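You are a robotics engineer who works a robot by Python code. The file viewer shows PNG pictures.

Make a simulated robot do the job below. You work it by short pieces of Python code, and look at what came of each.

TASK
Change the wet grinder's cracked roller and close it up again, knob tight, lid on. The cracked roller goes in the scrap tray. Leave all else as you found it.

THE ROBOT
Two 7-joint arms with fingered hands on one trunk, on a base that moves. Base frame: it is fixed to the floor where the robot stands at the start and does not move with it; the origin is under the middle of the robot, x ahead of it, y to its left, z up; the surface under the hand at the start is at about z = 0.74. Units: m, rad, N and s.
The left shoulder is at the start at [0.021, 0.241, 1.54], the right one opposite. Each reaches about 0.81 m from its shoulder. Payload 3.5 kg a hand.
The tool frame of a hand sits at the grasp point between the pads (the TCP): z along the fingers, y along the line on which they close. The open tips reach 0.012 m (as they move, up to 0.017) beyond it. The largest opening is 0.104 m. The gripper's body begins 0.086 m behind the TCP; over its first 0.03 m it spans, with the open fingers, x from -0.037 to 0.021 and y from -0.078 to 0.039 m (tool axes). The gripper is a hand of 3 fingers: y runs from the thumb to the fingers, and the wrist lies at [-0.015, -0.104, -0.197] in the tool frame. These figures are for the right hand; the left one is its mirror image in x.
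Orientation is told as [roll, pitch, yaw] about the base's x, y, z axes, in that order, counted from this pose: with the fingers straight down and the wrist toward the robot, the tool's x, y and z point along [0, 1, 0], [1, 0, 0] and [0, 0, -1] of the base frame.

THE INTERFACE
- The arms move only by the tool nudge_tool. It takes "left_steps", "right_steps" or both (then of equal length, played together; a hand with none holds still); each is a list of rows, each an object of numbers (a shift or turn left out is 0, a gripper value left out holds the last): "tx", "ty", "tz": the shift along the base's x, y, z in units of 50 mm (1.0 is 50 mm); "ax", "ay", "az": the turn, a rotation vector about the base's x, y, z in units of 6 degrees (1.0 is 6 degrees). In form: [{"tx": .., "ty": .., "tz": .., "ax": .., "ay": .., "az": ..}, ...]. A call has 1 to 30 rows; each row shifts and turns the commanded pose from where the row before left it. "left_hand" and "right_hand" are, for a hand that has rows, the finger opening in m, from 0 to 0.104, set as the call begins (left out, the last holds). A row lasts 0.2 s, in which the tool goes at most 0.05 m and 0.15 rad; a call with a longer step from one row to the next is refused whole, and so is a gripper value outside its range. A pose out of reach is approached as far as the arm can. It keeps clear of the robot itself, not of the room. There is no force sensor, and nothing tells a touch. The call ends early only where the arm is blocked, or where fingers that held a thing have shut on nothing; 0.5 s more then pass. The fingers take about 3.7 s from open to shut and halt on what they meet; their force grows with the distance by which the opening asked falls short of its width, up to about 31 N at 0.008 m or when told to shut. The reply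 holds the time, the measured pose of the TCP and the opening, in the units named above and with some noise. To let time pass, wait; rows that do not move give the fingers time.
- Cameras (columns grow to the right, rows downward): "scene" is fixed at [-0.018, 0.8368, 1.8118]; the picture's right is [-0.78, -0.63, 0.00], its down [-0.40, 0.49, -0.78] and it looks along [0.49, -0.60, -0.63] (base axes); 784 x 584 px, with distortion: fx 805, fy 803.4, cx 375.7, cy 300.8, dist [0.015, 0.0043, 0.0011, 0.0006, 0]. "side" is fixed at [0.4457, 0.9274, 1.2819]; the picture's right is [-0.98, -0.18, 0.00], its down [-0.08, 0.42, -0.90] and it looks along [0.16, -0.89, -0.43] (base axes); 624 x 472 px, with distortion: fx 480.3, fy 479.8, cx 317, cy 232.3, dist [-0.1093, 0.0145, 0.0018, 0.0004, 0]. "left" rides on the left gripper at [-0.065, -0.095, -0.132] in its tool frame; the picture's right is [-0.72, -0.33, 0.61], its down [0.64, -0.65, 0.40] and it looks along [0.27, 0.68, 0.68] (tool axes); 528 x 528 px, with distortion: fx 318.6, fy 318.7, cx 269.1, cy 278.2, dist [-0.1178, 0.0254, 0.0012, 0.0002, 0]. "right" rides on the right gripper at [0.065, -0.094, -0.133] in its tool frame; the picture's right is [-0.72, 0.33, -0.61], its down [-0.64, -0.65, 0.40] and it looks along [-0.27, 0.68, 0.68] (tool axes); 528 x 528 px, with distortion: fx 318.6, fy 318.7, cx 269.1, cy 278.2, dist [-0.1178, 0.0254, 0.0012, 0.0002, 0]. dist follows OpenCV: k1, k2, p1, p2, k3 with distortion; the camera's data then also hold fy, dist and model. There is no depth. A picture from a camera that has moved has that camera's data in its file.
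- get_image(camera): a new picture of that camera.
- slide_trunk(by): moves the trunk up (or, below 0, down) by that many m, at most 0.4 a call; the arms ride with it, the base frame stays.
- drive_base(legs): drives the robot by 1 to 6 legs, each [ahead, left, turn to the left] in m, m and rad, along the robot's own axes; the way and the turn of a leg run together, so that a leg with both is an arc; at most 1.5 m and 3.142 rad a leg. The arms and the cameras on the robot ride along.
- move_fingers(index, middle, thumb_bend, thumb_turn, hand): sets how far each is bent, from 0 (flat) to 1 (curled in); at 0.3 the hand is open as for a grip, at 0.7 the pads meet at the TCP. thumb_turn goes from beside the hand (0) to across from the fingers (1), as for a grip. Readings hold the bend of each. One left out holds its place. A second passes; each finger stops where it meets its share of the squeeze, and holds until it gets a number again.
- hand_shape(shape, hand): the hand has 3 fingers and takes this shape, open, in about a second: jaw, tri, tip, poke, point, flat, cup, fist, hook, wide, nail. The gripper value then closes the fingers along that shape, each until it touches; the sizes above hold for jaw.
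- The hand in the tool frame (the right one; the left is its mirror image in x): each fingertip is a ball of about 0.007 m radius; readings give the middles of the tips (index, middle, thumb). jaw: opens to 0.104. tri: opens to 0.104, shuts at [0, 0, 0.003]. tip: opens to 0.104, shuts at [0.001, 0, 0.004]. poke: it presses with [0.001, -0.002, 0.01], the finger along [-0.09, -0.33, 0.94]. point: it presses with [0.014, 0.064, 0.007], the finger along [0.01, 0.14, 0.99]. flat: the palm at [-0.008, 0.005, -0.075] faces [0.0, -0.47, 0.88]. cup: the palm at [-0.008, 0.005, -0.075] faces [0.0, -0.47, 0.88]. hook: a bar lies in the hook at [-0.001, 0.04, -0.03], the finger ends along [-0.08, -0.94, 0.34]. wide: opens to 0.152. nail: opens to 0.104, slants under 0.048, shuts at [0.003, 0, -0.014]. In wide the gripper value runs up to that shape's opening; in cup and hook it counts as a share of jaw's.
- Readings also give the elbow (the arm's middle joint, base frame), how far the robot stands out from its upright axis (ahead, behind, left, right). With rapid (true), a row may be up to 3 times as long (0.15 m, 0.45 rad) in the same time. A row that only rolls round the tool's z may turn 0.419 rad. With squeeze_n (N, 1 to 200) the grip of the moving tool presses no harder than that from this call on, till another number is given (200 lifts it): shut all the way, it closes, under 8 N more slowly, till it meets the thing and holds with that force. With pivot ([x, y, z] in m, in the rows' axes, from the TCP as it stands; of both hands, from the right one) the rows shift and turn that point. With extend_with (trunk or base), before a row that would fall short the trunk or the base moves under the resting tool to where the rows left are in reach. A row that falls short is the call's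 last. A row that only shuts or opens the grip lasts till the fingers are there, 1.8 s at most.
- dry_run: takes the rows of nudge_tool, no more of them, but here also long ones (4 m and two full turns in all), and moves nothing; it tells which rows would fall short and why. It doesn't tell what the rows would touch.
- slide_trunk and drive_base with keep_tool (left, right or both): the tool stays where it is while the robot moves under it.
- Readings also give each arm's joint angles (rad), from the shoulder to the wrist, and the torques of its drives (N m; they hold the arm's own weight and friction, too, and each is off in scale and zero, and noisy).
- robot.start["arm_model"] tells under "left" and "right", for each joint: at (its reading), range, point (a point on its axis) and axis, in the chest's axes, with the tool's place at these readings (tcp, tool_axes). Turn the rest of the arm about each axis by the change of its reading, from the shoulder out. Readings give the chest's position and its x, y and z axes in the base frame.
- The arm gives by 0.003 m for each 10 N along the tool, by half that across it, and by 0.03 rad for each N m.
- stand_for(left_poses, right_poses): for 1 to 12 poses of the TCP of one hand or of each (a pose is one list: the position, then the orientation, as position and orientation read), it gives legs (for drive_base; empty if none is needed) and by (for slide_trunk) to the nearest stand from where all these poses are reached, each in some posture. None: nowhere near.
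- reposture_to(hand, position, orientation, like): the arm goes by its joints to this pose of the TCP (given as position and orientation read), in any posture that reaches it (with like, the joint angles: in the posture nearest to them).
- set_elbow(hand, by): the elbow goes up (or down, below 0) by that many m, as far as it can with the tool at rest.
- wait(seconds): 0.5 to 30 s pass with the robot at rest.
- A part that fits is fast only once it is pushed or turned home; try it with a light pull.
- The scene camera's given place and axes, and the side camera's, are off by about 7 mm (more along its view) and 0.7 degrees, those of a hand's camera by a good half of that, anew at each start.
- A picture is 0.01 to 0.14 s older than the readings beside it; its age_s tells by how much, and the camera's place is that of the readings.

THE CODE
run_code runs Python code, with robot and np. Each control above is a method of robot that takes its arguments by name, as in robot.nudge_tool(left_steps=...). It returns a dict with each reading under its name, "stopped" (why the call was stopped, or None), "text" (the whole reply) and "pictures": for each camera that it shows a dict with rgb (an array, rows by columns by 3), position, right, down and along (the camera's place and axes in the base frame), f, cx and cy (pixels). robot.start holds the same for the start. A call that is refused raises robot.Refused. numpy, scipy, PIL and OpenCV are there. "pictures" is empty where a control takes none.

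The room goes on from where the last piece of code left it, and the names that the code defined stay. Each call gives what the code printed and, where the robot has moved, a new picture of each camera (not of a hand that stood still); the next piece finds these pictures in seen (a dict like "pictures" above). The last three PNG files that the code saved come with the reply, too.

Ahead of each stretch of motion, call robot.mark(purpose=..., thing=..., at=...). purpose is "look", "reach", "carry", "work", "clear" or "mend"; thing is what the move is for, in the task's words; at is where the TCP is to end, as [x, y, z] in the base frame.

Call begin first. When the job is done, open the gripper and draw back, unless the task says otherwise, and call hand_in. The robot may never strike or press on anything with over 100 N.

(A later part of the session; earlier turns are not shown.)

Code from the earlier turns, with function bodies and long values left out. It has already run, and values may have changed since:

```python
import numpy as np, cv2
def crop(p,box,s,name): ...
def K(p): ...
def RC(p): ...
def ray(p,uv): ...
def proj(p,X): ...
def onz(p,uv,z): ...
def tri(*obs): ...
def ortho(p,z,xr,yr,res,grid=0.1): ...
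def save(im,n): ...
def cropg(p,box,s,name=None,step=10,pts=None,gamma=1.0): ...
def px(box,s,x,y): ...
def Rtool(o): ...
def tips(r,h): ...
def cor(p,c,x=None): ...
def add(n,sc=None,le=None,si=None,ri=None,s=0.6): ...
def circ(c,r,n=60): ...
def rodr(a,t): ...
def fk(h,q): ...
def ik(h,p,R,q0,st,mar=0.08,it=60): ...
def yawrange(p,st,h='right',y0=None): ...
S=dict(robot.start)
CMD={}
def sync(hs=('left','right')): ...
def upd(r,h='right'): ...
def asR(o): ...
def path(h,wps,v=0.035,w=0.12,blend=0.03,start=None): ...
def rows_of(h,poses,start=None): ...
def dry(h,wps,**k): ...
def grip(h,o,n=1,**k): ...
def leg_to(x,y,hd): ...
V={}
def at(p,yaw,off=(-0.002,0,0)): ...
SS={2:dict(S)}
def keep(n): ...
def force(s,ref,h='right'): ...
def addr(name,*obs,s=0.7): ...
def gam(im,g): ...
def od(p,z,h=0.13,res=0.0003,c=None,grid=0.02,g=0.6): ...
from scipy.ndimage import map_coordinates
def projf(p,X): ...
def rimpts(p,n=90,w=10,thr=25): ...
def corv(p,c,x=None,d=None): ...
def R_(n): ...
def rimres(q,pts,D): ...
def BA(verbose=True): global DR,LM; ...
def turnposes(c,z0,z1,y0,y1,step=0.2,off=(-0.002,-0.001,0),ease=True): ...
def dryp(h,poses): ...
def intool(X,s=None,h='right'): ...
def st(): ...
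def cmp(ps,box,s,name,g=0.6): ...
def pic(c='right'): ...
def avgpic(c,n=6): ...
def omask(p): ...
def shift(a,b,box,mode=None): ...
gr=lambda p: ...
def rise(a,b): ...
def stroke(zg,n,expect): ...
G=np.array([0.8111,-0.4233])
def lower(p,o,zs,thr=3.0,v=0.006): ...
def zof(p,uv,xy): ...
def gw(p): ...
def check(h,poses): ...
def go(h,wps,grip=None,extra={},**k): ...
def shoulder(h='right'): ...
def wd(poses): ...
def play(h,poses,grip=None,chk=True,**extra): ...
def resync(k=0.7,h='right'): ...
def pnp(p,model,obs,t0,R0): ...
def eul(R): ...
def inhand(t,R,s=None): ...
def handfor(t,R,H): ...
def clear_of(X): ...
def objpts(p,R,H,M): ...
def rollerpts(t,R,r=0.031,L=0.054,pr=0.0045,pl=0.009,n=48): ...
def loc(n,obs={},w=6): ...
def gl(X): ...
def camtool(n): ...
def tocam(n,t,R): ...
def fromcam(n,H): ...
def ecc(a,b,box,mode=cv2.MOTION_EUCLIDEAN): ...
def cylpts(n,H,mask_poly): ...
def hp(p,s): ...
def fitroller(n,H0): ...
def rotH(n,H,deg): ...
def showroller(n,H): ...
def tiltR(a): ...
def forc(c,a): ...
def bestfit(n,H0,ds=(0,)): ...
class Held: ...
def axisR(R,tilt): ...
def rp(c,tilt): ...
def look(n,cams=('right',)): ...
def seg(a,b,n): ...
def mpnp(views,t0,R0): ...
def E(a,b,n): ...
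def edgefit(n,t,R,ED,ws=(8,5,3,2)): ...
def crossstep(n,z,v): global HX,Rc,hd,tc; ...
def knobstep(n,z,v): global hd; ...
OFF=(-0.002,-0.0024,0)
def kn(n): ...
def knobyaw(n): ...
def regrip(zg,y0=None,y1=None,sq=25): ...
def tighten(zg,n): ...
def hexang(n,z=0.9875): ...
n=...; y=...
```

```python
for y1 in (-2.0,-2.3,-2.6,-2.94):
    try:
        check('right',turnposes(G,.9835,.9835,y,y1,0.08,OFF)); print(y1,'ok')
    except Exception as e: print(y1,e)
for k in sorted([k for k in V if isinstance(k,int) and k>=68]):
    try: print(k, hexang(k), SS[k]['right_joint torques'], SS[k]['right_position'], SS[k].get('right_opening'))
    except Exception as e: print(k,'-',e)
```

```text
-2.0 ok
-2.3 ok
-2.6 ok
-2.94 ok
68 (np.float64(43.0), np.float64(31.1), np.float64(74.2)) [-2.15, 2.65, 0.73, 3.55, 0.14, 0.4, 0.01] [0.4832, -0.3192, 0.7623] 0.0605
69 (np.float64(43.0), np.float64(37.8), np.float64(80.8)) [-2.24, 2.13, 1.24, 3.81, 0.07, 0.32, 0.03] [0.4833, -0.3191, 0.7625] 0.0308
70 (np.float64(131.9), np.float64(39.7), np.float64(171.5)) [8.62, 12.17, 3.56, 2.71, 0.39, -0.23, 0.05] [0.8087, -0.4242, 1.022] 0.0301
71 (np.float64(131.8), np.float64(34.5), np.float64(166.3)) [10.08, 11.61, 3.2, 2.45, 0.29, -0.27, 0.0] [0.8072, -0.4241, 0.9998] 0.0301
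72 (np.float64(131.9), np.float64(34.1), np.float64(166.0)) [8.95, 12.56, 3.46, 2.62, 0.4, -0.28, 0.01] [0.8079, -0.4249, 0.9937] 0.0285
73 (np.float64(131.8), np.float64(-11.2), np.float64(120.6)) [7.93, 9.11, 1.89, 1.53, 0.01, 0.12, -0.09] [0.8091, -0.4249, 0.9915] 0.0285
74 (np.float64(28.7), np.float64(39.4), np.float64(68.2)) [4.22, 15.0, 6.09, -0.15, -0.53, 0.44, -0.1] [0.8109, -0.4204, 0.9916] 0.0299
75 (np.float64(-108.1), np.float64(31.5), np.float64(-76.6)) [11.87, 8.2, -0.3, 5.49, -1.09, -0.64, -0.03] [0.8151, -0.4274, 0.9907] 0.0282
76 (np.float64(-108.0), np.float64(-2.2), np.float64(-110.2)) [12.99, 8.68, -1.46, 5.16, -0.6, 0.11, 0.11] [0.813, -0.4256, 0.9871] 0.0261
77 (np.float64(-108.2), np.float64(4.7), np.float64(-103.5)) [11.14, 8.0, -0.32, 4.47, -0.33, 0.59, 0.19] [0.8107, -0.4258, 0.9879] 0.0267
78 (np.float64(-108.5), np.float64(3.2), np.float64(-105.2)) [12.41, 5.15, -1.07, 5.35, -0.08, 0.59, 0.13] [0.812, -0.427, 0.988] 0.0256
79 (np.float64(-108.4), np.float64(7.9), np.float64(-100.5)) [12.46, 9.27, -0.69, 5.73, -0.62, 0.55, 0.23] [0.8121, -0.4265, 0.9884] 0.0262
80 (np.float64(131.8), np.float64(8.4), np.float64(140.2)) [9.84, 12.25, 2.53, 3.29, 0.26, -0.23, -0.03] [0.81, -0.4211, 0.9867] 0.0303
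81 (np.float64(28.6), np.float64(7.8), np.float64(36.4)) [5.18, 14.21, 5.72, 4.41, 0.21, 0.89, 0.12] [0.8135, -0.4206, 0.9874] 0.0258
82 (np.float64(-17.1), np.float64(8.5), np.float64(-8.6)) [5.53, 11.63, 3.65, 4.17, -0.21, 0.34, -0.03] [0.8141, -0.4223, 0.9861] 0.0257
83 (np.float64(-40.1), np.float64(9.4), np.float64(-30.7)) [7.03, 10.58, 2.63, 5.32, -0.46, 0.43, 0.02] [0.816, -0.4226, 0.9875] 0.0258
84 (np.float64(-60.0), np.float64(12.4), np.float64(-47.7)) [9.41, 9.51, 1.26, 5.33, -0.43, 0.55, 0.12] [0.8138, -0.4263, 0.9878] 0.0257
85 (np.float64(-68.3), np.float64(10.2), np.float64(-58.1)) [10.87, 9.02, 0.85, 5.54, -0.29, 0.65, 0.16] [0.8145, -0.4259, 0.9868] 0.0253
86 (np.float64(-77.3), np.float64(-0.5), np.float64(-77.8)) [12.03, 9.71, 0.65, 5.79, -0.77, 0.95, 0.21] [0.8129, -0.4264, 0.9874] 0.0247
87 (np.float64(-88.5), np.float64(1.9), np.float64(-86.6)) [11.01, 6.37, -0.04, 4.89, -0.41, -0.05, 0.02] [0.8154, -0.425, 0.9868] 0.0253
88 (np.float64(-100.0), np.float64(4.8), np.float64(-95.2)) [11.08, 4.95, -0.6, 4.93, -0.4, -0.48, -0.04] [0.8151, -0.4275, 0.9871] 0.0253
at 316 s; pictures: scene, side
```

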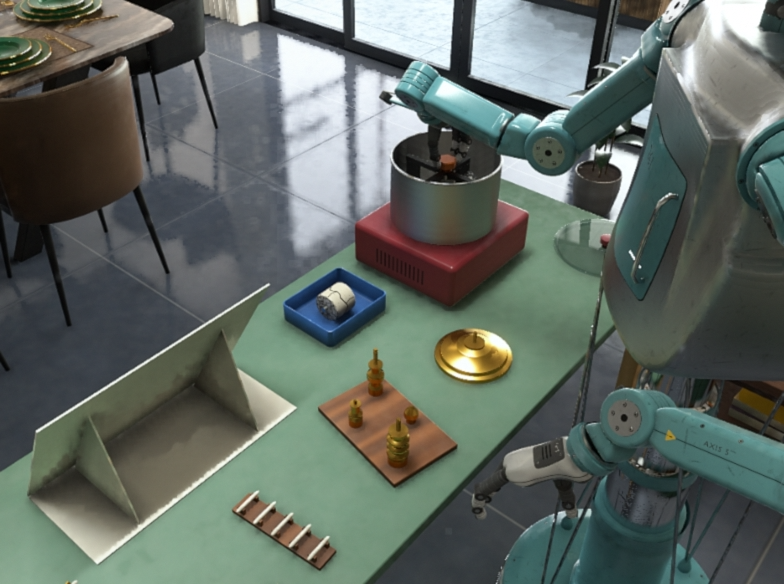

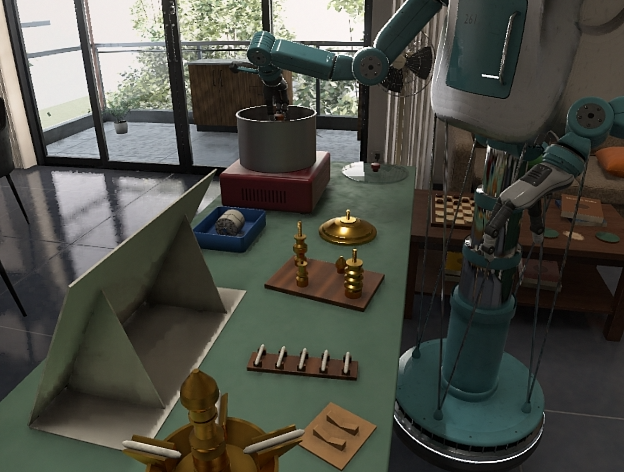

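```python
robot.mark(purpose='work',thing='orange knob (tighten)',at=[G[0],G[1],0.985])
for y1 in (-2.1,-2.4):
    play('right',turnposes(G,.9835,.9835,y,y1,0.1,OFF)); y=y1
    kn(n); print(n,hexang(n),knobyaw(n), S['right_joint torques'], S['right_opening']); n+=1
    if hexang(n-1)[1]>17: break
cmp([R_(k) for k in range(n-4,n)],(180,230,380,400),2,'a.png')
st()
```

```text
t 317.6 stopped: None | right [0.8128, -0.4277, 0.9873] [0.003, -0.001, -2.092] open 0.0253 elbow [0.5734, -0.3418, 1.1705] chest [0.2073, -0.2062, 1.3815]
{"right joints allow a turn about the tool's z of": [0.698, -4.363]}
view 89 [-0.0021  0.001   0.     -0.0006 -0.0002 -0.0001] rim 32 0.13 []
knob top [-0.0001  0.0003  0.9879]
89 (np.float64(-119.9), np.float64(5.8), np.float64(-114.1)) (-2.4, 0.992) [12.78, 3.14, -1.42, 4.03, -0.06, -0.57, -0.07] 0.0253
t 318.9 stopped: None | right [0.8122, -0.4296, 0.9868] [0.002, -0.003, -2.396] open 0.0257 elbow [0.6, -0.3362, 1.2056] chest [0.2075, -0.2051, 1.3823]
{"right joints allow a turn about the tool's z of": [0.349, -4.712]}
view 90 [-0.0029  0.0004 -0.0001 -0.0013 -0.     -0.0008] rim 17 0.81 []
knob top [ 0.0001 -0.0005  0.9877]
90 (np.float64(-137.3), np.float64(11.8), np.float64(-125.5)) (-5.5, 0.995) [14.09, 1.18, -1.54, 3.39, 0.6, -0.96, -0.14] 0.0257
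cmd [ 0.8107 -0.4264  0.9835] G in tool [-0.0054 -0.0035 -0.0016] tips [[0.0011, 0.0186, 0.0043], [-0.0123, 0.0195, 0.0037], [-0.0038, -0.027, 0.0035]] 
q [0.876, 0.234, 0.721, 0.789, -0.899, -2.009, 2.206] tq [14.09, 1.18, -1.54, 3.39, 0.6, -0.96, -0.14]
at 319 s; pictures: scene, right, side, a.png
```

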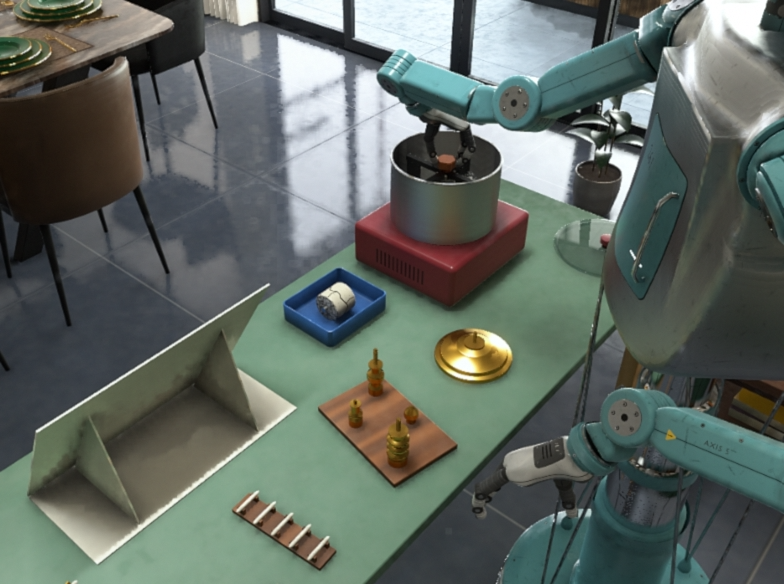

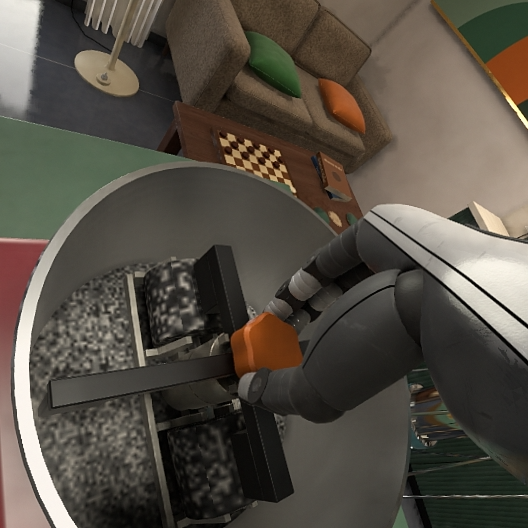

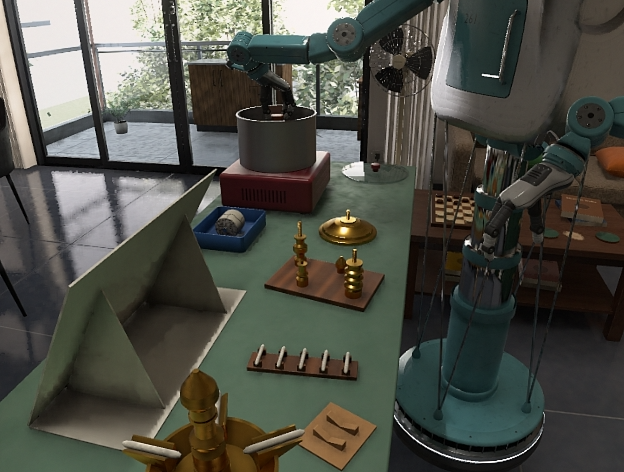

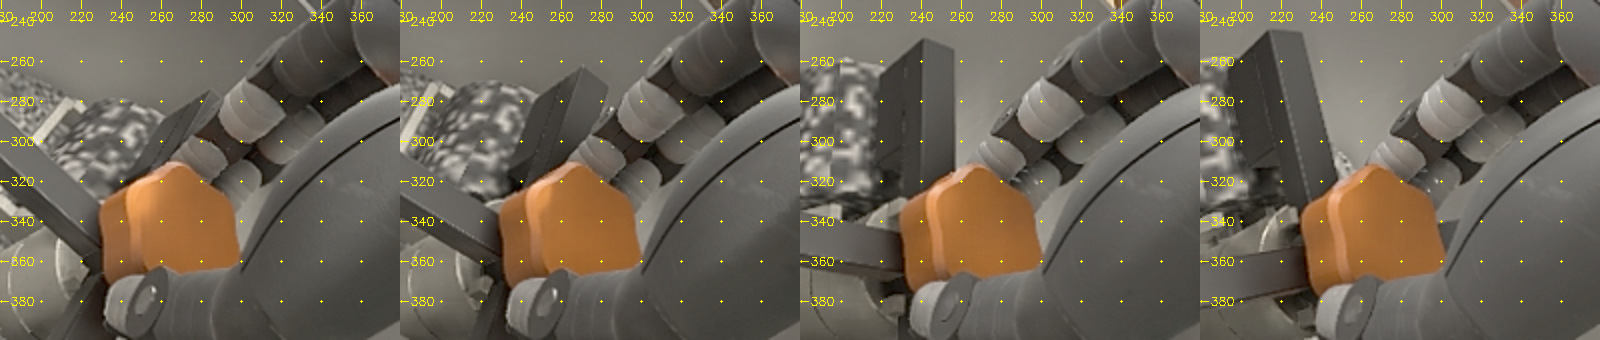

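```python
for y1 in (-2.56,-2.70):
    play('right',turnposes(G,.9835,.9835,y,y1,0.08,OFF)); y=y1
    kn(n); print(n,hexang(n),knobyaw(n), S['right_joint torques'], S['right_opening']); n+=1
    if hexang(n-1)[1]>24: break
cmp([R_(k) for k in range(n-4,n)],(180,230,380,400),2,'a.png')
st()
```

```text
t 320.1 stopped: None | right [0.8125, -0.4268, 0.9873] [0.007, -0.007, -2.555] open 0.0218 elbow [0.6132, -0.3418, 1.2266] chest [0.2083, -0.2051, 1.3822]
{"right joints allow a turn about the tool's z of": [0.349, -4.887]}
view 91 [ 0.0001  0.0024  0.0004 -0.0004 -0.0002  0.0016] rim 23 0.38 []
knob top [0.     0.0005 0.9881]
91 (np.float64(-146.4), np.float64(20.0), np.float64(-126.3)) (-20.2, 0.988) [12.3, 6.58, -1.61, 3.49, -0.59, -0.83, 0.07] 0.0218
t 321.0 stopped: None | right [0.8113, -0.426, 0.9879] [0.006, -0.006, -2.691] open 0.0244 elbow [0.6265, -0.3583, 1.2428] chest [0.208, -0.205, 1.3822]
{"right joints allow a turn about the tool's z of": [0.175, -5.061]}
view 92 [-0.0018  0.0007  0.0008 -0.0002 -0.0004  0.0004] rim 25 0.24 []
knob top [0.     0.0001 0.9878]
92 (np.float64(-154.2), np.float64(10.0), np.float64(-144.1)) (-8.4, 0.997) [12.54, 7.55, -1.19, 3.58, -0.47, -0.73, 0.06] 0.0244
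cmd [ 0.8098 -0.4261  0.9835] G in tool [-0.0025 -0.001  -0.0005] tips [[0.0078, 0.0204, 0.0038], [-0.0141, 0.0185, 0.0028], [-0.0023, -0.025, 0.0017]] 
q [1.009, 0.333, 0.829, 0.508, -0.867, -2.002, 2.548] tq [12.54, 7.55, -1.19, 3.58, -0.47, -0.73, 0.06]
at 321 s; pictures: scene, right, side, a.png
```

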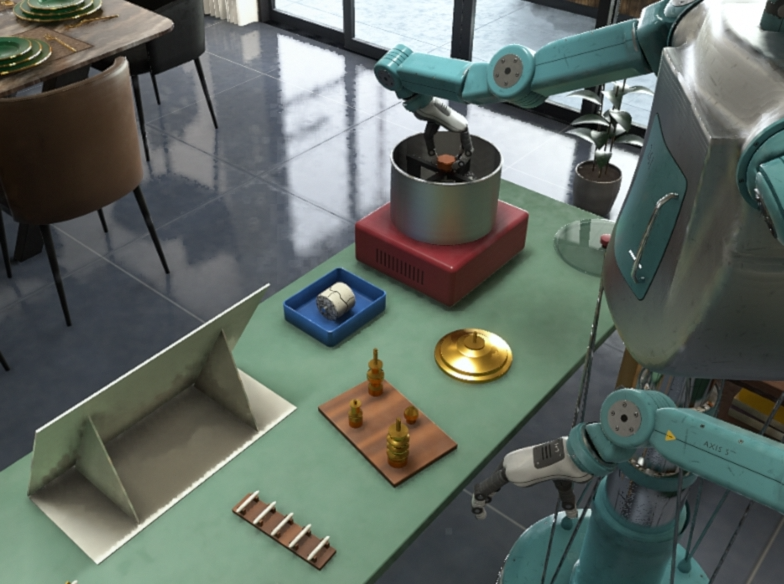

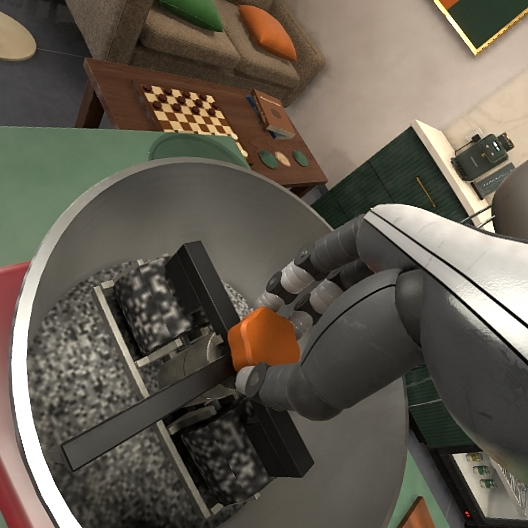

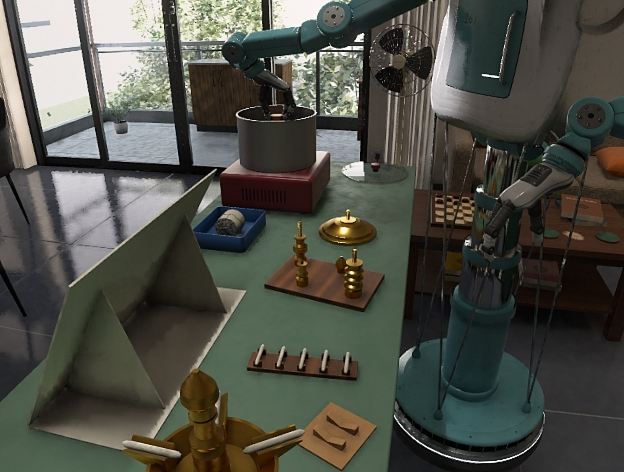

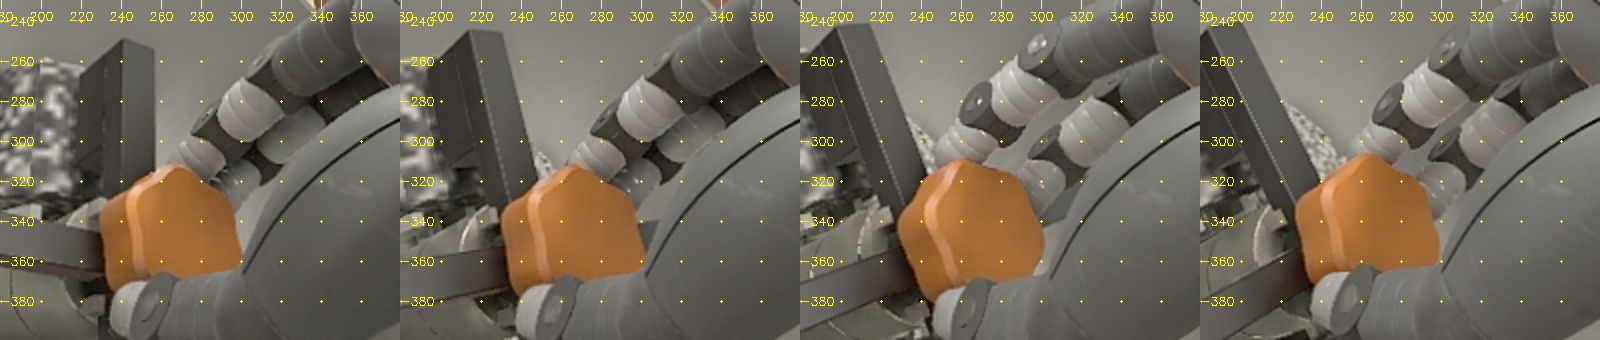

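```python
robot.mark(purpose='work',thing='orange knob (tighten)',at=[G[0],G[1],0.986])
grip('right',0.06)
print('open: cmd-meas',CMD['right'][0]-np.array(S['right_position']))
y1=np.radians(-144+180-5)
play('right',turnposes(G,.9835,.9835,y,y1,0.28,OFF)); y=y1
kn(n); print(n,hexang(n), S['right_joint torques']); n+=1
st()
```

```text
t 322.8 stopped: None | right [0.8107, -0.4266, 0.9892] [0.001, 0.003, -2.7] open 0.0591 elbow [0.6208, -0.3537, 1.24] chest [0.2081, -0.2046, 1.3824]
open: cmd-meas [-0.0009  0.0005 -0.0057]
t 325.9 stopped: None | right [0.8141, -0.4208, 0.9895] [0.002, -0.006, 0.543] open 0.0597 elbow [0.4611, -0.549, 1.139] chest [0.208, -0.2046, 1.3821]
{"right joints allow a turn about the tool's z of": [3.316, -1.745]}
view 93 [ 0.0006  0.0017  0.001  -0.0005  0.0007 -0.0005] rim 36 0.19 []
knob top [-0.     -0.0002  0.9883]
93 (np.float64(31.1), np.float64(4.6), np.float64(35.8)) [4.33, 13.12, 4.02, 4.2, 0.06, 0.43, -0.07]
cmd [ 0.8121 -0.4203  0.9835] G in tool [-0.0006 -0.0039  0.0011] tips [[0.0059, 0.0376, 0.0044], [-0.0115, 0.0368, 0.0035], [0.0001, -0.0382, 0.0028]] 
q [-0.089, 0.623, 0.463, 1.672, 0.803, -1.176, -0.276] tq [4.33, 13.12, 4.02, 4.2, 0.06, 0.43, -0.07]
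at 326 s; pictures: scene, right, side
```

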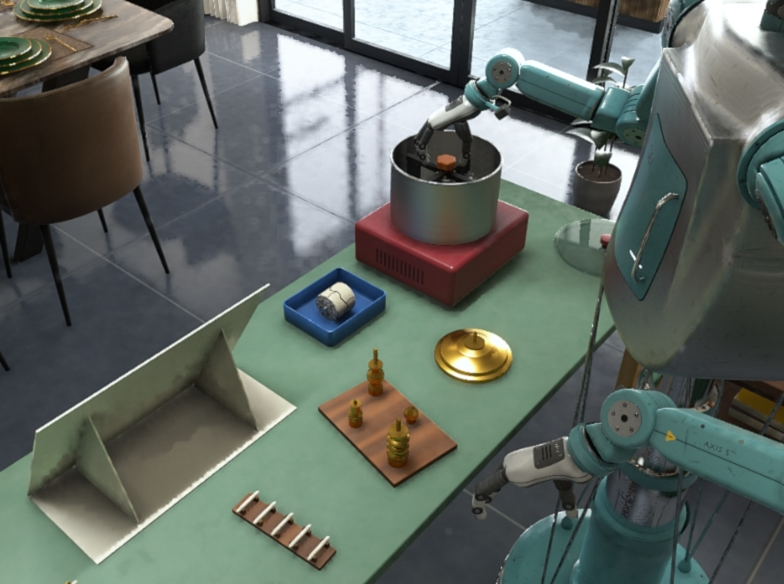

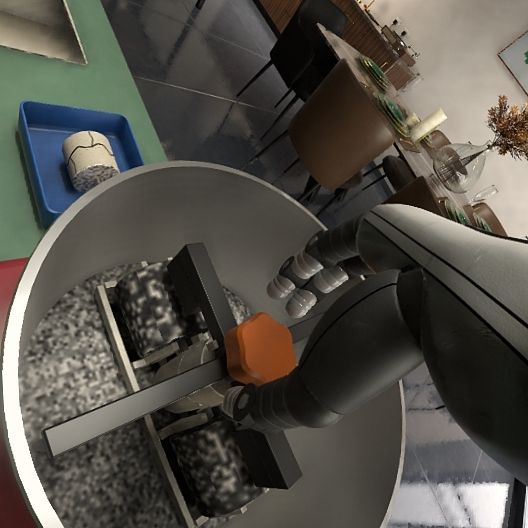

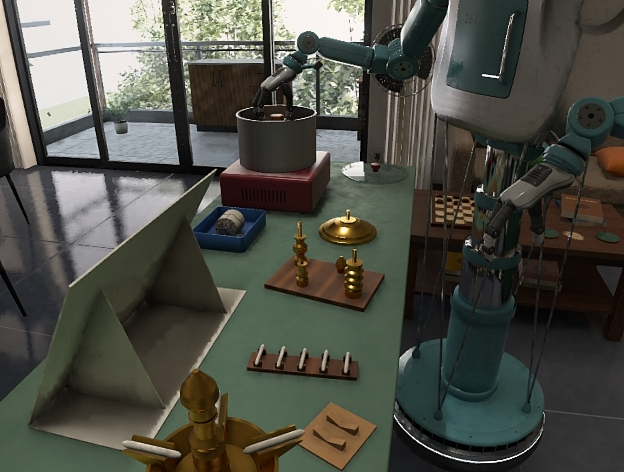

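```python
for k in sorted([k for k in V if isinstance(k,int) and 6<k<24]):
    try: print(k, [float(a) for a in hexang(k)], SS[k]['right_joint torques'], SS[k]['right_position'], SS[k].get('right_opening'))
    except Exception as e: print(k,'-',e)
print(S['text'] if 'text' in S else '')
```

```text
7 [-122.0, -0.7, -122.7] [11.49, 3.35, -3.28, 3.75, -0.28, 0.01, -0.07] [0.812, -0.4237, 1.0207] 0.0636
8 [-122.0, -2.7, -124.6] [12.18, 3.28, -2.9, 3.15, -0.03, -0.17, -0.08] [0.8115, -0.4252, 0.9844] 0.0291
9 [-1.8, -3.0, -4.8] [6.02, 9.32, 0.86, 6.33, 0.82, 0.73, 0.13] [0.8135, -0.4207, 0.9846] 0.0257
10 [146.0, -2.3, 143.7] [11.69, 9.34, 2.93, 3.43, 0.89, -1.12, 0.02] [0.8067, -0.4245, 0.9861] 0.0257
11 [-93.7, 0.5, -93.3] [9.45, 5.6, -0.52, 4.69, -0.48, -0.06, -0.01] [0.813, -0.4248, 0.9863] 0.0281
12 [28.9, 3.2, 32.0] [7.58, 15.5, 5.69, 7.51, 1.03, 1.11, 0.19] [0.8113, -0.4224, 0.9885] 0.0267
13 [146.0, 3.1, 149.1] [13.12, 12.04, 4.45, 3.89, 1.21, -1.45, 0.07] [0.8088, -0.4241, 0.9869] 0.026
14 [-94.2, -1.2, -95.4] [9.94, 7.03, -0.86, 4.19, -0.37, 0.09, -0.01] [0.8119, -0.4237, 0.9866] 0.0597
15 [-93.9, -2.9, -96.8] [9.27, 5.56, -0.22, 4.45, -0.39, -0.34, -0.07] [0.8132, -0.4252, 0.9867] 0.0287
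16 [28.8, -1.2, 27.6] [9.48, 17.67, 7.26, 6.83, 0.32, 1.63, 0.01] [0.8112, -0.4214, 0.9876] 0.0266
17 [145.8, -11.6, 134.2] [14.9, 11.64, 4.4, 4.64, 1.18, -1.12, 0.0] [0.8079, -0.4253, 0.9878] 0.0263
18 [-93.8, -4.3, -98.1] [10.07, 5.44, -0.12, 4.97, -0.21, -0.19, -0.09] [0.8129, -0.4258, 0.986] 0.0284
19 [28.7, -5.3, 23.4] [8.03, 18.04, 8.21, 6.34, 0.36, 1.54, 0.05] [0.8115, -0.4212, 0.9884] 0.0242
20 [145.9, 32.5, 178.4] [15.9, 11.57, 4.46, 4.6, 1.32, -1.14, -0.01] [0.8092, -0.4245, 0.9906] 0.0243
21 [-94.0, -4.2, -98.2] [9.67, 6.16, 0.35, 4.05, -0.38, -0.24, -0.09] [0.8128, -0.4251, 0.989] 0.0285
22 [28.6, 31.4, 60.1] [7.24, 15.31, 5.8, 5.9, 0.65, 0.94, 0.06] [0.811, -0.4208, 0.9915] 0.0244
23 [146.0, 31.0, 177.0] [14.47, 12.03, 4.6, 5.0, 1.34, -1.07, 0.07] [0.809, -0.4241, 0.9926] 0.0235
time_s: 325.9
left_position: [0.2543, 0.1888, 0.926]
left_orientation: [-0.001, -0.001, 0.595]
left_opening: 0.1037
left_shape: jaw
left_bend: [0.3, 0.3, 0.3, 0.97]
left_fingertips: [[-0.0059, 0.0575, 0.003], [0.0118, 0.0591, 0.0037], [0.0, -0.0593, 0.0026]]
left_joint angles: [-0.504, 0.984, -0.337, 2.26, -0.007, -0.901, 1.026]
left_joint torques: [1.87, 5.89, 3.03, 3.38, -0.33, 0.32, -0.02]
left_elbow: [-0.1035, 0.1756, 1.2177]
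right_position: [0.8141, -0.4208, 0.9895]
right_orientation: [0.002, -0.006, 0.543]
right_opening: 0.0597
right_shape: jaw
right_bend: [0.47, 0.47, 0.48, 1.0]
right_fingertips: [[0.0059, 0.0376, 0.0044], [-0.0115, 0.0368, 0.0035], [0.0001, -0.0382, 0.0028]]
right_joint angles: [-0.089, 0.623, 0.463, 1.672, 0.803, -1.176, -0.276]
right_joint torques: [4.33, 13.12, 4.02, 4.2, 0.06, 0.43, -0.07]
right_elbow: [0.4611, -0.549, 1.139]
right joints allow a turn about the tool's z of: [3.316, -1.745]
trunk travel left (down, up): [-0.476, 0.278]
robot x, y, heading: [0.2034, -0.211, 0.592]
stands out: [0.46, 0.24, 0.564, 0.575]
chest position: [0.208, -0.2046, 1.3821]
chest axes: [[0.8279, 0.5601, -0.0298], [-0.5604, 0.8282, 0.0], [0.0246, 0.0167, 0.9996]]
at 326 s; pictures: none, as the robot has not moved
```

```python
resync(1.0)
robot.mark(purpose='work',thing='orange knob (tighten)',at=[G[0],G[1],0.984])
ZG=0.984
play('right',[(at([*G,ZG],y,OFF),asR(y))])
grip('right',0.0,squeeze_n=200)
kn(n); print(n,hexang(n), S['right_joint torques'], S['right_opening']); n+=1
for y1 in (0.2,-0.15):
    play('right',turnposes(G,ZG,ZG,y,y1,0.1,OFF)); y=y1
    kn(n); print(n,hexang(n), S['right_joint torques'], S['right_opening']); n+=1
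    if hexang(n-1)[1]>17: break
cmp([R_(k) for k in range(n-4,n)],(180,230,380,400),2,'a.png')
st()
```

```text
t 326.5 stopped: None | right [0.8109, -0.42, 0.9812] [-0.005, 0.004, 0.543] open 0.0597 elbow [0.4602, -0.5462, 1.1373] chest [0.2081, -0.2046, 1.3821]
{"right joints allow a turn about the tool's z of": [3.316, -1.745]}
t 328.8 stopped: None | right [0.8106, -0.4196, 0.9813] [-0.005, 0.002, 0.543] open 0.0305 elbow [0.4602, -0.5462, 1.1373] chest [0.208, -0.2044, 1.3821]
view 94 [ 0.0018  0.0011  0.001  -0.0003  0.0006 -0.0005] rim 34 0.14 []
knob top [0.     0.0002 0.9879]
94 (np.float64(31.1), np.float64(0.7), np.float64(31.9)) [4.5, 13.31, 4.63, 3.66, -0.16, 0.41, -0.04] 0.0305
t 330.1 stopped: None | right [0.8125, -0.419, 0.981] [0.002, 0.003, 0.205] open 0.0267 elbow [0.4464, -0.5174, 1.1205] chest [0.2073, -0.2039, 1.3822]
{"right joints allow a turn about the tool's z of": [2.967, -2.094]}
view 95 [-0.0011  0.001  -0.001  -0.0002 -0.0006 -0.0012] rim 32 0.15 []
knob top [0.0002 0.0005 0.9873]
95 (np.float64(11.7), np.float64(3.3), np.float64(15.0)) [4.15, 12.91, 4.84, 3.8, -0.63, 0.13, -0.03] 0.0267
t 331.3 stopped: None | right [0.8133, -0.4196, 0.9817] [0.002, -0.002, -0.142] open 0.0261 elbow [0.4445, -0.485, 1.1059] chest [0.2077, -0.2035, 1.3822]
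{"right joints allow a turn about the tool's z of": [2.618, -2.443]}
view 96 [-0.0023 -0.0016 -0.0006  0.0001 -0.0006  0.0001] rim 32 0.16 []
knob top [0.0004 0.0004 0.987 ]
96 (np.float64(-8.1), np.float64(6.6), np.float64(-1.5)) [3.79, 13.12, 5.09, 3.55, -1.31, -0.17, -0.02] 0.0261
cmd [ 0.8138 -0.4217  0.984 ] G in tool [-0.004  -0.0016 -0.0067] tips [[0.0041, 0.0189, 0.0028], [-0.0124, 0.0214, 0.0037], [-0.0018, -0.026, 0.0027]] 
q [0.01, 0.382, 0.438, 1.808, 0.127, -1.335, 0.4] tq [3.79, 13.12, 5.09, 3.55, -1.31, -0.17, -0.02]
at 331 s; pictures: scene, right, side, a.png
```

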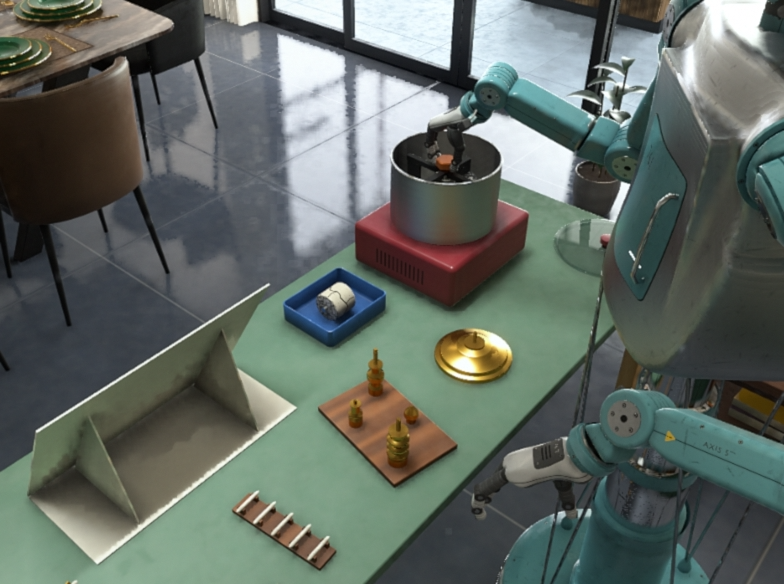

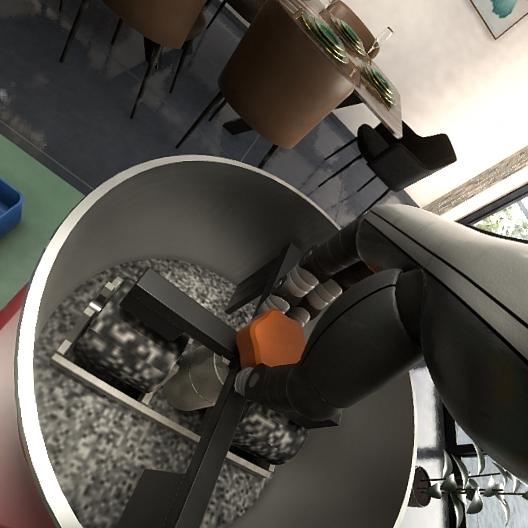

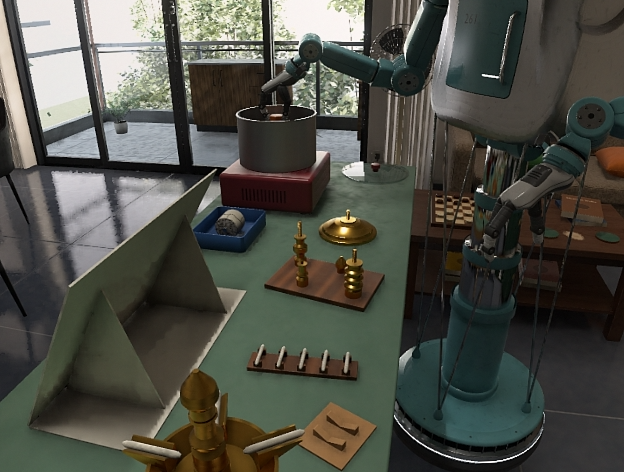

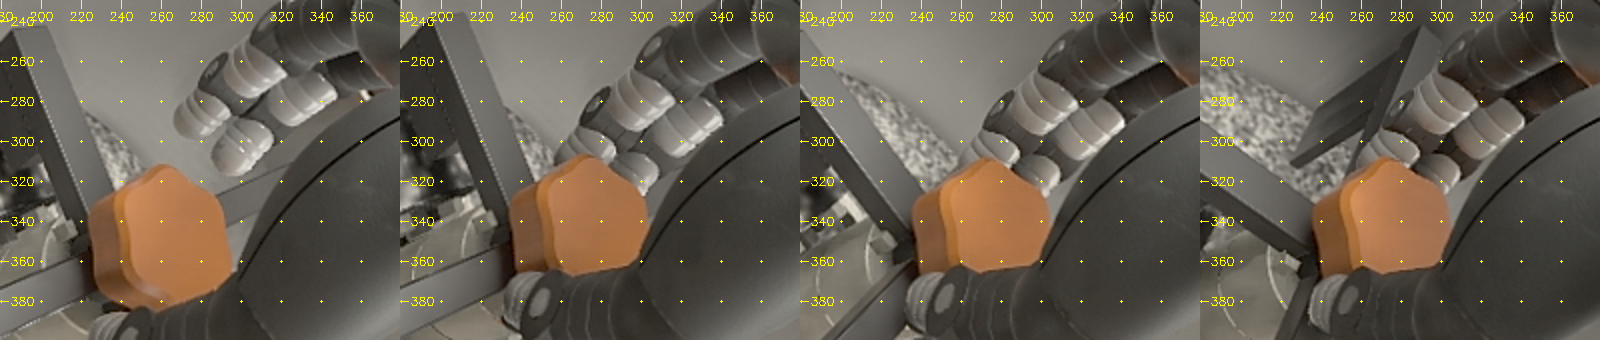

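```python
for y1 in (-0.5,-0.85,-1.2,-1.55):
    play('right',turnposes(G,ZG,ZG,y,y1,0.1,OFF)); y=y1
    kn(n); print(n,hexang(n), S['right_joint torques'], S['right_opening']); n+=1
    if hexang(n-1)[1]>15: break
cmp([R_(k) for k in range(n-4,n)],(180,230,380,400),2,'a.png')
st()
```

```text
t 332.7 stopped: None | right [0.8154, -0.4195, 0.9831] [0.009, 0.001, -0.489] open 0.0252 elbow [0.455, -0.4445, 1.0975] chest [0.2082, -0.2037, 1.3817]
{"right joints allow a turn about the tool's z of": [2.269, -2.793]}
view 97 [ 0.0012  0.0009 -0.0002 -0.0002  0.0003 -0.0008] rim 36 0.16 []
knob top [0.0005 0.0003 0.9871]
97 (np.float64(-28.0), np.float64(16.8), np.float64(-11.2)) [4.47, 11.76, 3.48, 4.04, -1.18, -0.6, 0.0] 0.0252
cmd [ 0.8142 -0.4227  0.984 ] G in tool [-0.0053 -0.002  -0.0053] tips [[0.006, 0.0193, 0.0038], [-0.0108, 0.0223, 0.0043], [-0.0065, -0.0245, 0.0024]] 
q [0.113, 0.278, 0.417, 1.785, -0.171, -1.461, 0.67] tq [4.47, 11.76, 3.48, 4.04, -1.18, -0.6, 0.0]
at 333 s; pictures: scene, right, side, a.png
```

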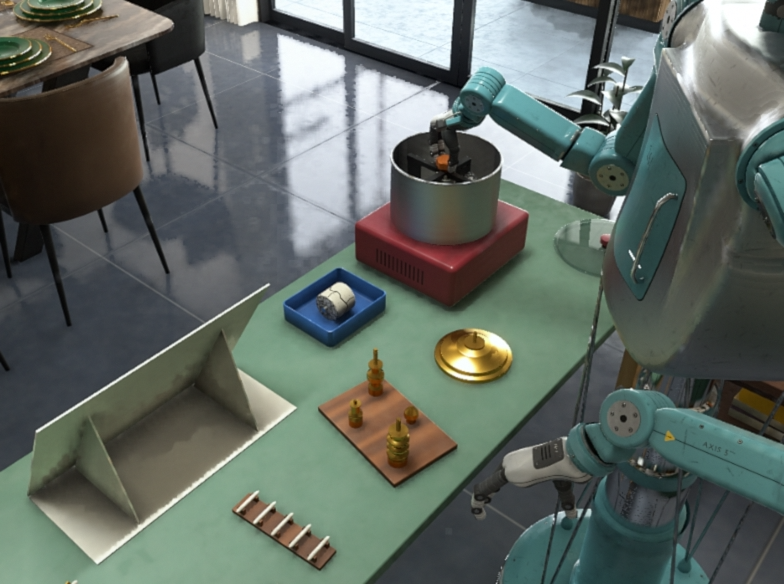

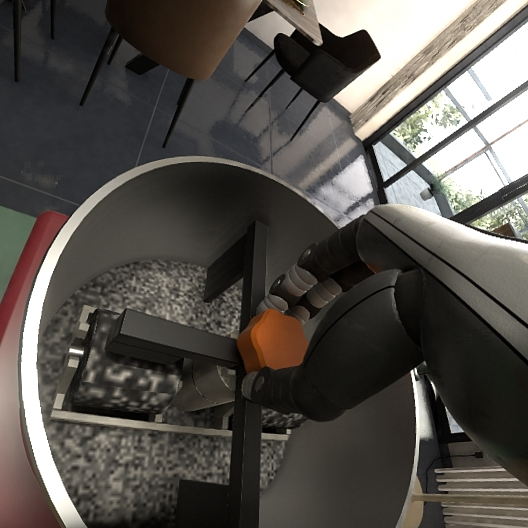

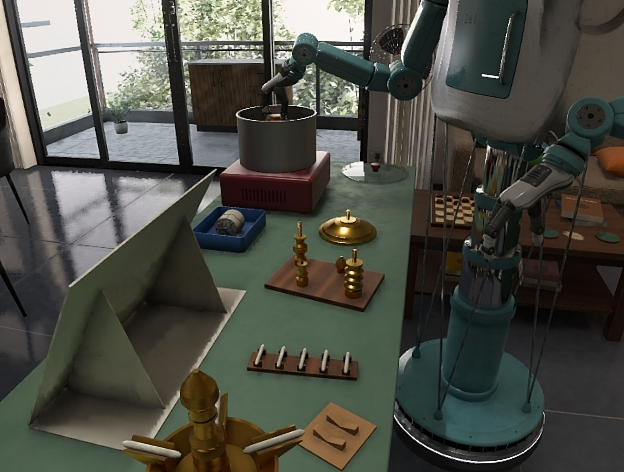

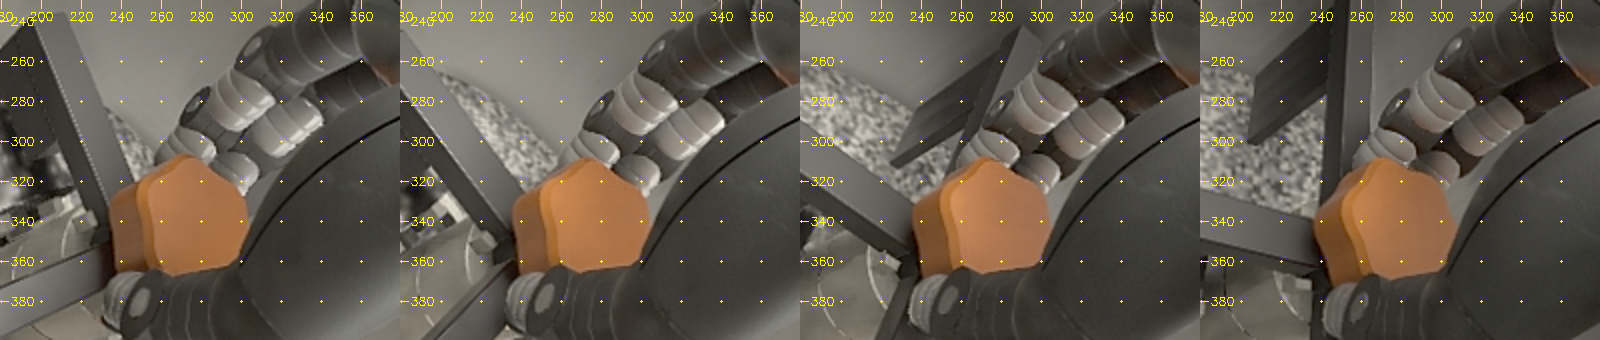

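```python
for y1 in (-0.62,-0.74):
    play('right',turnposes(G,ZG,ZG,y,y1,0.06,OFF)); y=y1
    kn(n); print(n,hexang(n), S['right_joint torques'], S['right_opening'],S['right_fingertips']); n+=1
    if hexang(n-1)[1]>28: break
cmp([R_(k) for k in range(n-4,n)],(180,230,380,400),2,'a.png')
st()
```

```text
t 333.6 stopped: None | right [0.8152, -0.4201, 0.9821] [0.002, -0.002, -0.608] open 0.0248 elbow [0.4604, -0.4288, 1.0978] chest [0.2078, -0.2036, 1.3817]
{"right joints allow a turn about the tool's z of": [2.094, -2.967]}
view 98 [0.001  0.0004 0.0005 0.0001 0.0008 0.0001] rim 29 0.19 []
knob top [0.001  0.0004 0.9874]
98 (np.float64(-34.8), np.float64(11.9), np.float64(-22.9)) [4.1, 9.59, 3.42, 3.58, -1.2, -0.64, 0.08] 0.0248 [[0.006, 0.0193, 0.0038], [-0.0123, 0.0208, 0.0042], [-0.004, -0.0249, 0.0033]]
t 334.6 stopped: None | right [0.8156, -0.422, 0.9813] [0.006, 0.002, -0.726] open 0.0247 elbow [0.464, -0.4144, 1.0964] chest [0.2081, -0.2041, 1.3817]
{"right joints allow a turn about the tool's z of": [1.92, -2.967]}
view 99 [-0.001  -0.0006  0.0008  0.0004  0.0001  0.0001] rim 33 0.16 []
knob top [0.0007 0.0002 0.987 ]
99 (np.float64(-41.6), np.float64(13.4), np.float64(-28.2)) [4.86, 8.42, 2.75, 4.34, -1.11, -0.63, 0.14] 0.0247 [[0.006, 0.0193, 0.0038], [-0.0123, 0.0208, 0.0042], [-0.0034, -0.0254, 0.0028]]
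cmd [ 0.8142 -0.4234  0.984 ] G in tool [-0.0039 -0.0025 -0.0071] tips [[0.006, 0.0193, 0.0038], [-0.0123, 0.0208, 0.0042], [-0.0034, -0.0254, 0.0028]] 
q [0.194, 0.223, 0.408, 1.731, -0.353, -1.546, 0.84] tq [4.86, 8.42, 2.75, 4.34, -1.11, -0.63, 0.14]
at 335 s; pictures: scene, right, side, a.png
```

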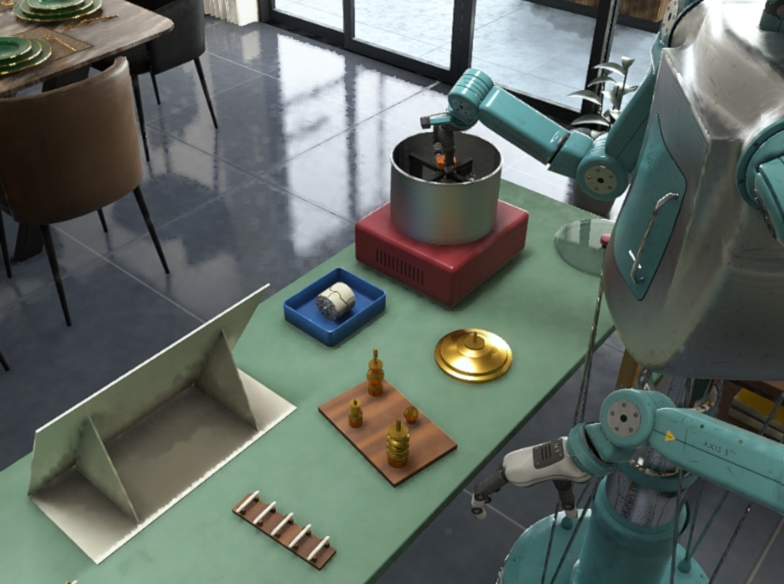

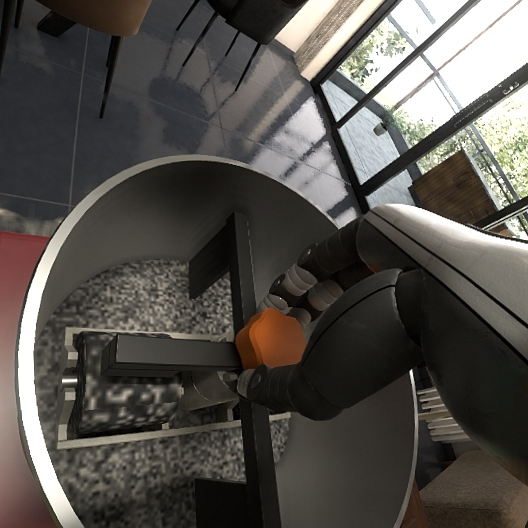

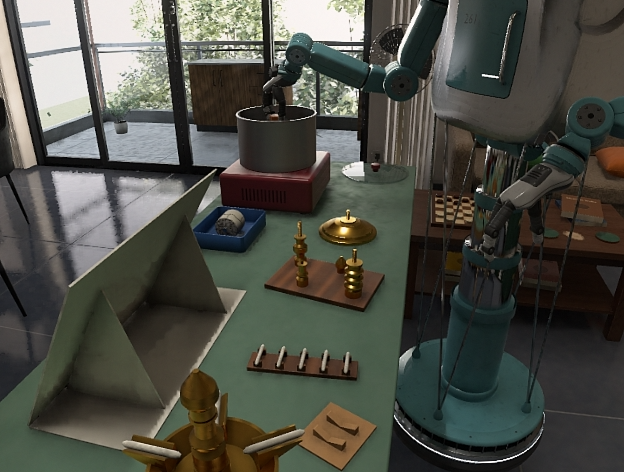

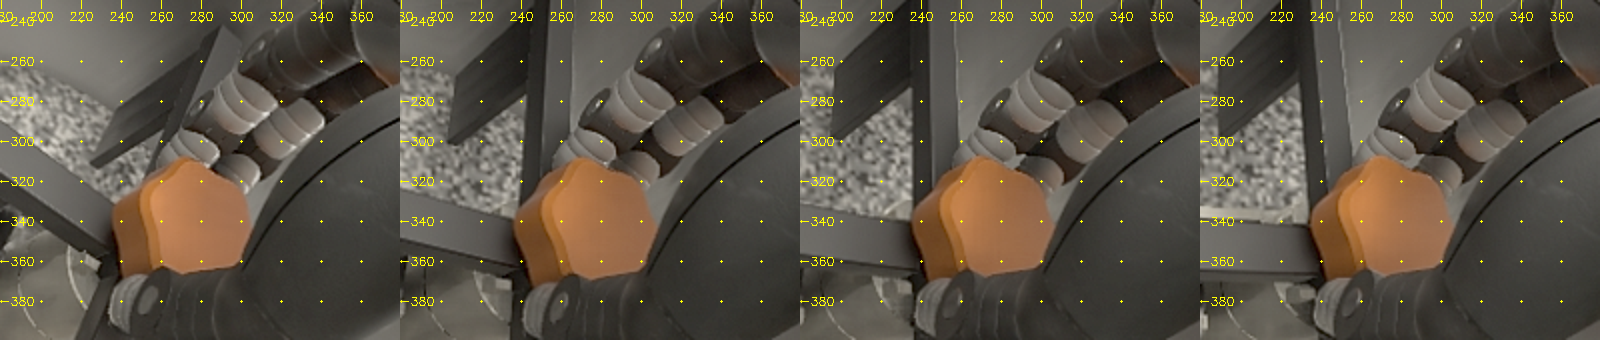

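```python
from scipy.optimize import least_squares
def edge(n,z=0.9875):
    q=R_(n);m=omask(q);d=G-q['position'][:2];a0=np.arctan2(d[1],d[0]);a=a0+np.radians(np.linspace(-55,75,66));rr=np.linspace(.012,.028,161)
    X=np.stack([G[0]+rr*np.cos(a)[:,None],G[1]+rr*np.sin(a)[:,None],np.full((66,161),z)],-1);uv=projf(q,X.reshape(-1,3))
    v=map_coordinates(m,uv.T[::-1],order=1).reshape(66,161);r=.012+(v>.5).sum(1)*1e-4
    return np.stack([G[0]+r*np.cos(a),G[1]+r*np.sin(a),a*0+z],1),np.array(q['position']),a0
def kfit(n,shape=None,z=0.9875):
    E,C,a0=edge(n,z);t=np.array([-np.sin(a0),np.cos(a0)])
    def res(x):
        sh=x[3:] if shape is None else shape
        Pn=C+(E-C)*((x[0]-C[2])/(z-C[2]));d=Pn[:,:2]-G-t*x[2];th=np.arctan2(d[:,1],d[:,0])
        return (np.hypot(*d.T)-(sh[0]-sh[1]*np.cos(6*(th-x[1]))+sh[2]*np.cos(12*(th-x[1]))))*1e3
    best=None
    for ph in np.radians([0,20,40]):
        r=least_squares(res,[z,ph,0]+([.0175,.001,0] if shape is None else []),x_scale=[1e-3,.1,1e-3]+([1e-3]*3 if shape is None else []),loss='soft_l1',f_scale=.2)
        if best is None or r.cost<best.cost:best=r
    return best.x,np.std(best.fun)
for k in (7,8,9,11,14,87,89,93,94): 
    x,s=kfit(k);print(k,x.round(5),round(s,2))
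```

```text
7 [ 0.9892  0.5014 -0.0001  0.0196 -0.0013  0.    ] 0.11
8 [0.9892 0.9723 0.0003 0.0198 0.0012 0.0001] 0.82
9 [ 0.9921  0.5544  0.002   0.0168 -0.0009 -0.0001] 0.7
11 [ 0.9926  0.0092  0.0012  0.0171 -0.0012  0.0001] 0.53
14 [ 0.9913  0.4964 -0.0009  0.0189  0.0011 -0.0001] 0.25
87 [ 0.9925  0.1039  0.001   0.0164 -0.0013  0.0001] 0.5
89 [0.9923 0.1229 0.0006 0.0165 0.0013 0.0001] 0.49
93 [ 0.9899  0.6527 -0.0002  0.0191  0.0013  0.0001] 0.23
94 [ 0.9942 -0.0875  0.0027  0.0143  0.0004 -0.0002] 0.99
at 335 s; pictures: none, as the robot has not moved
```

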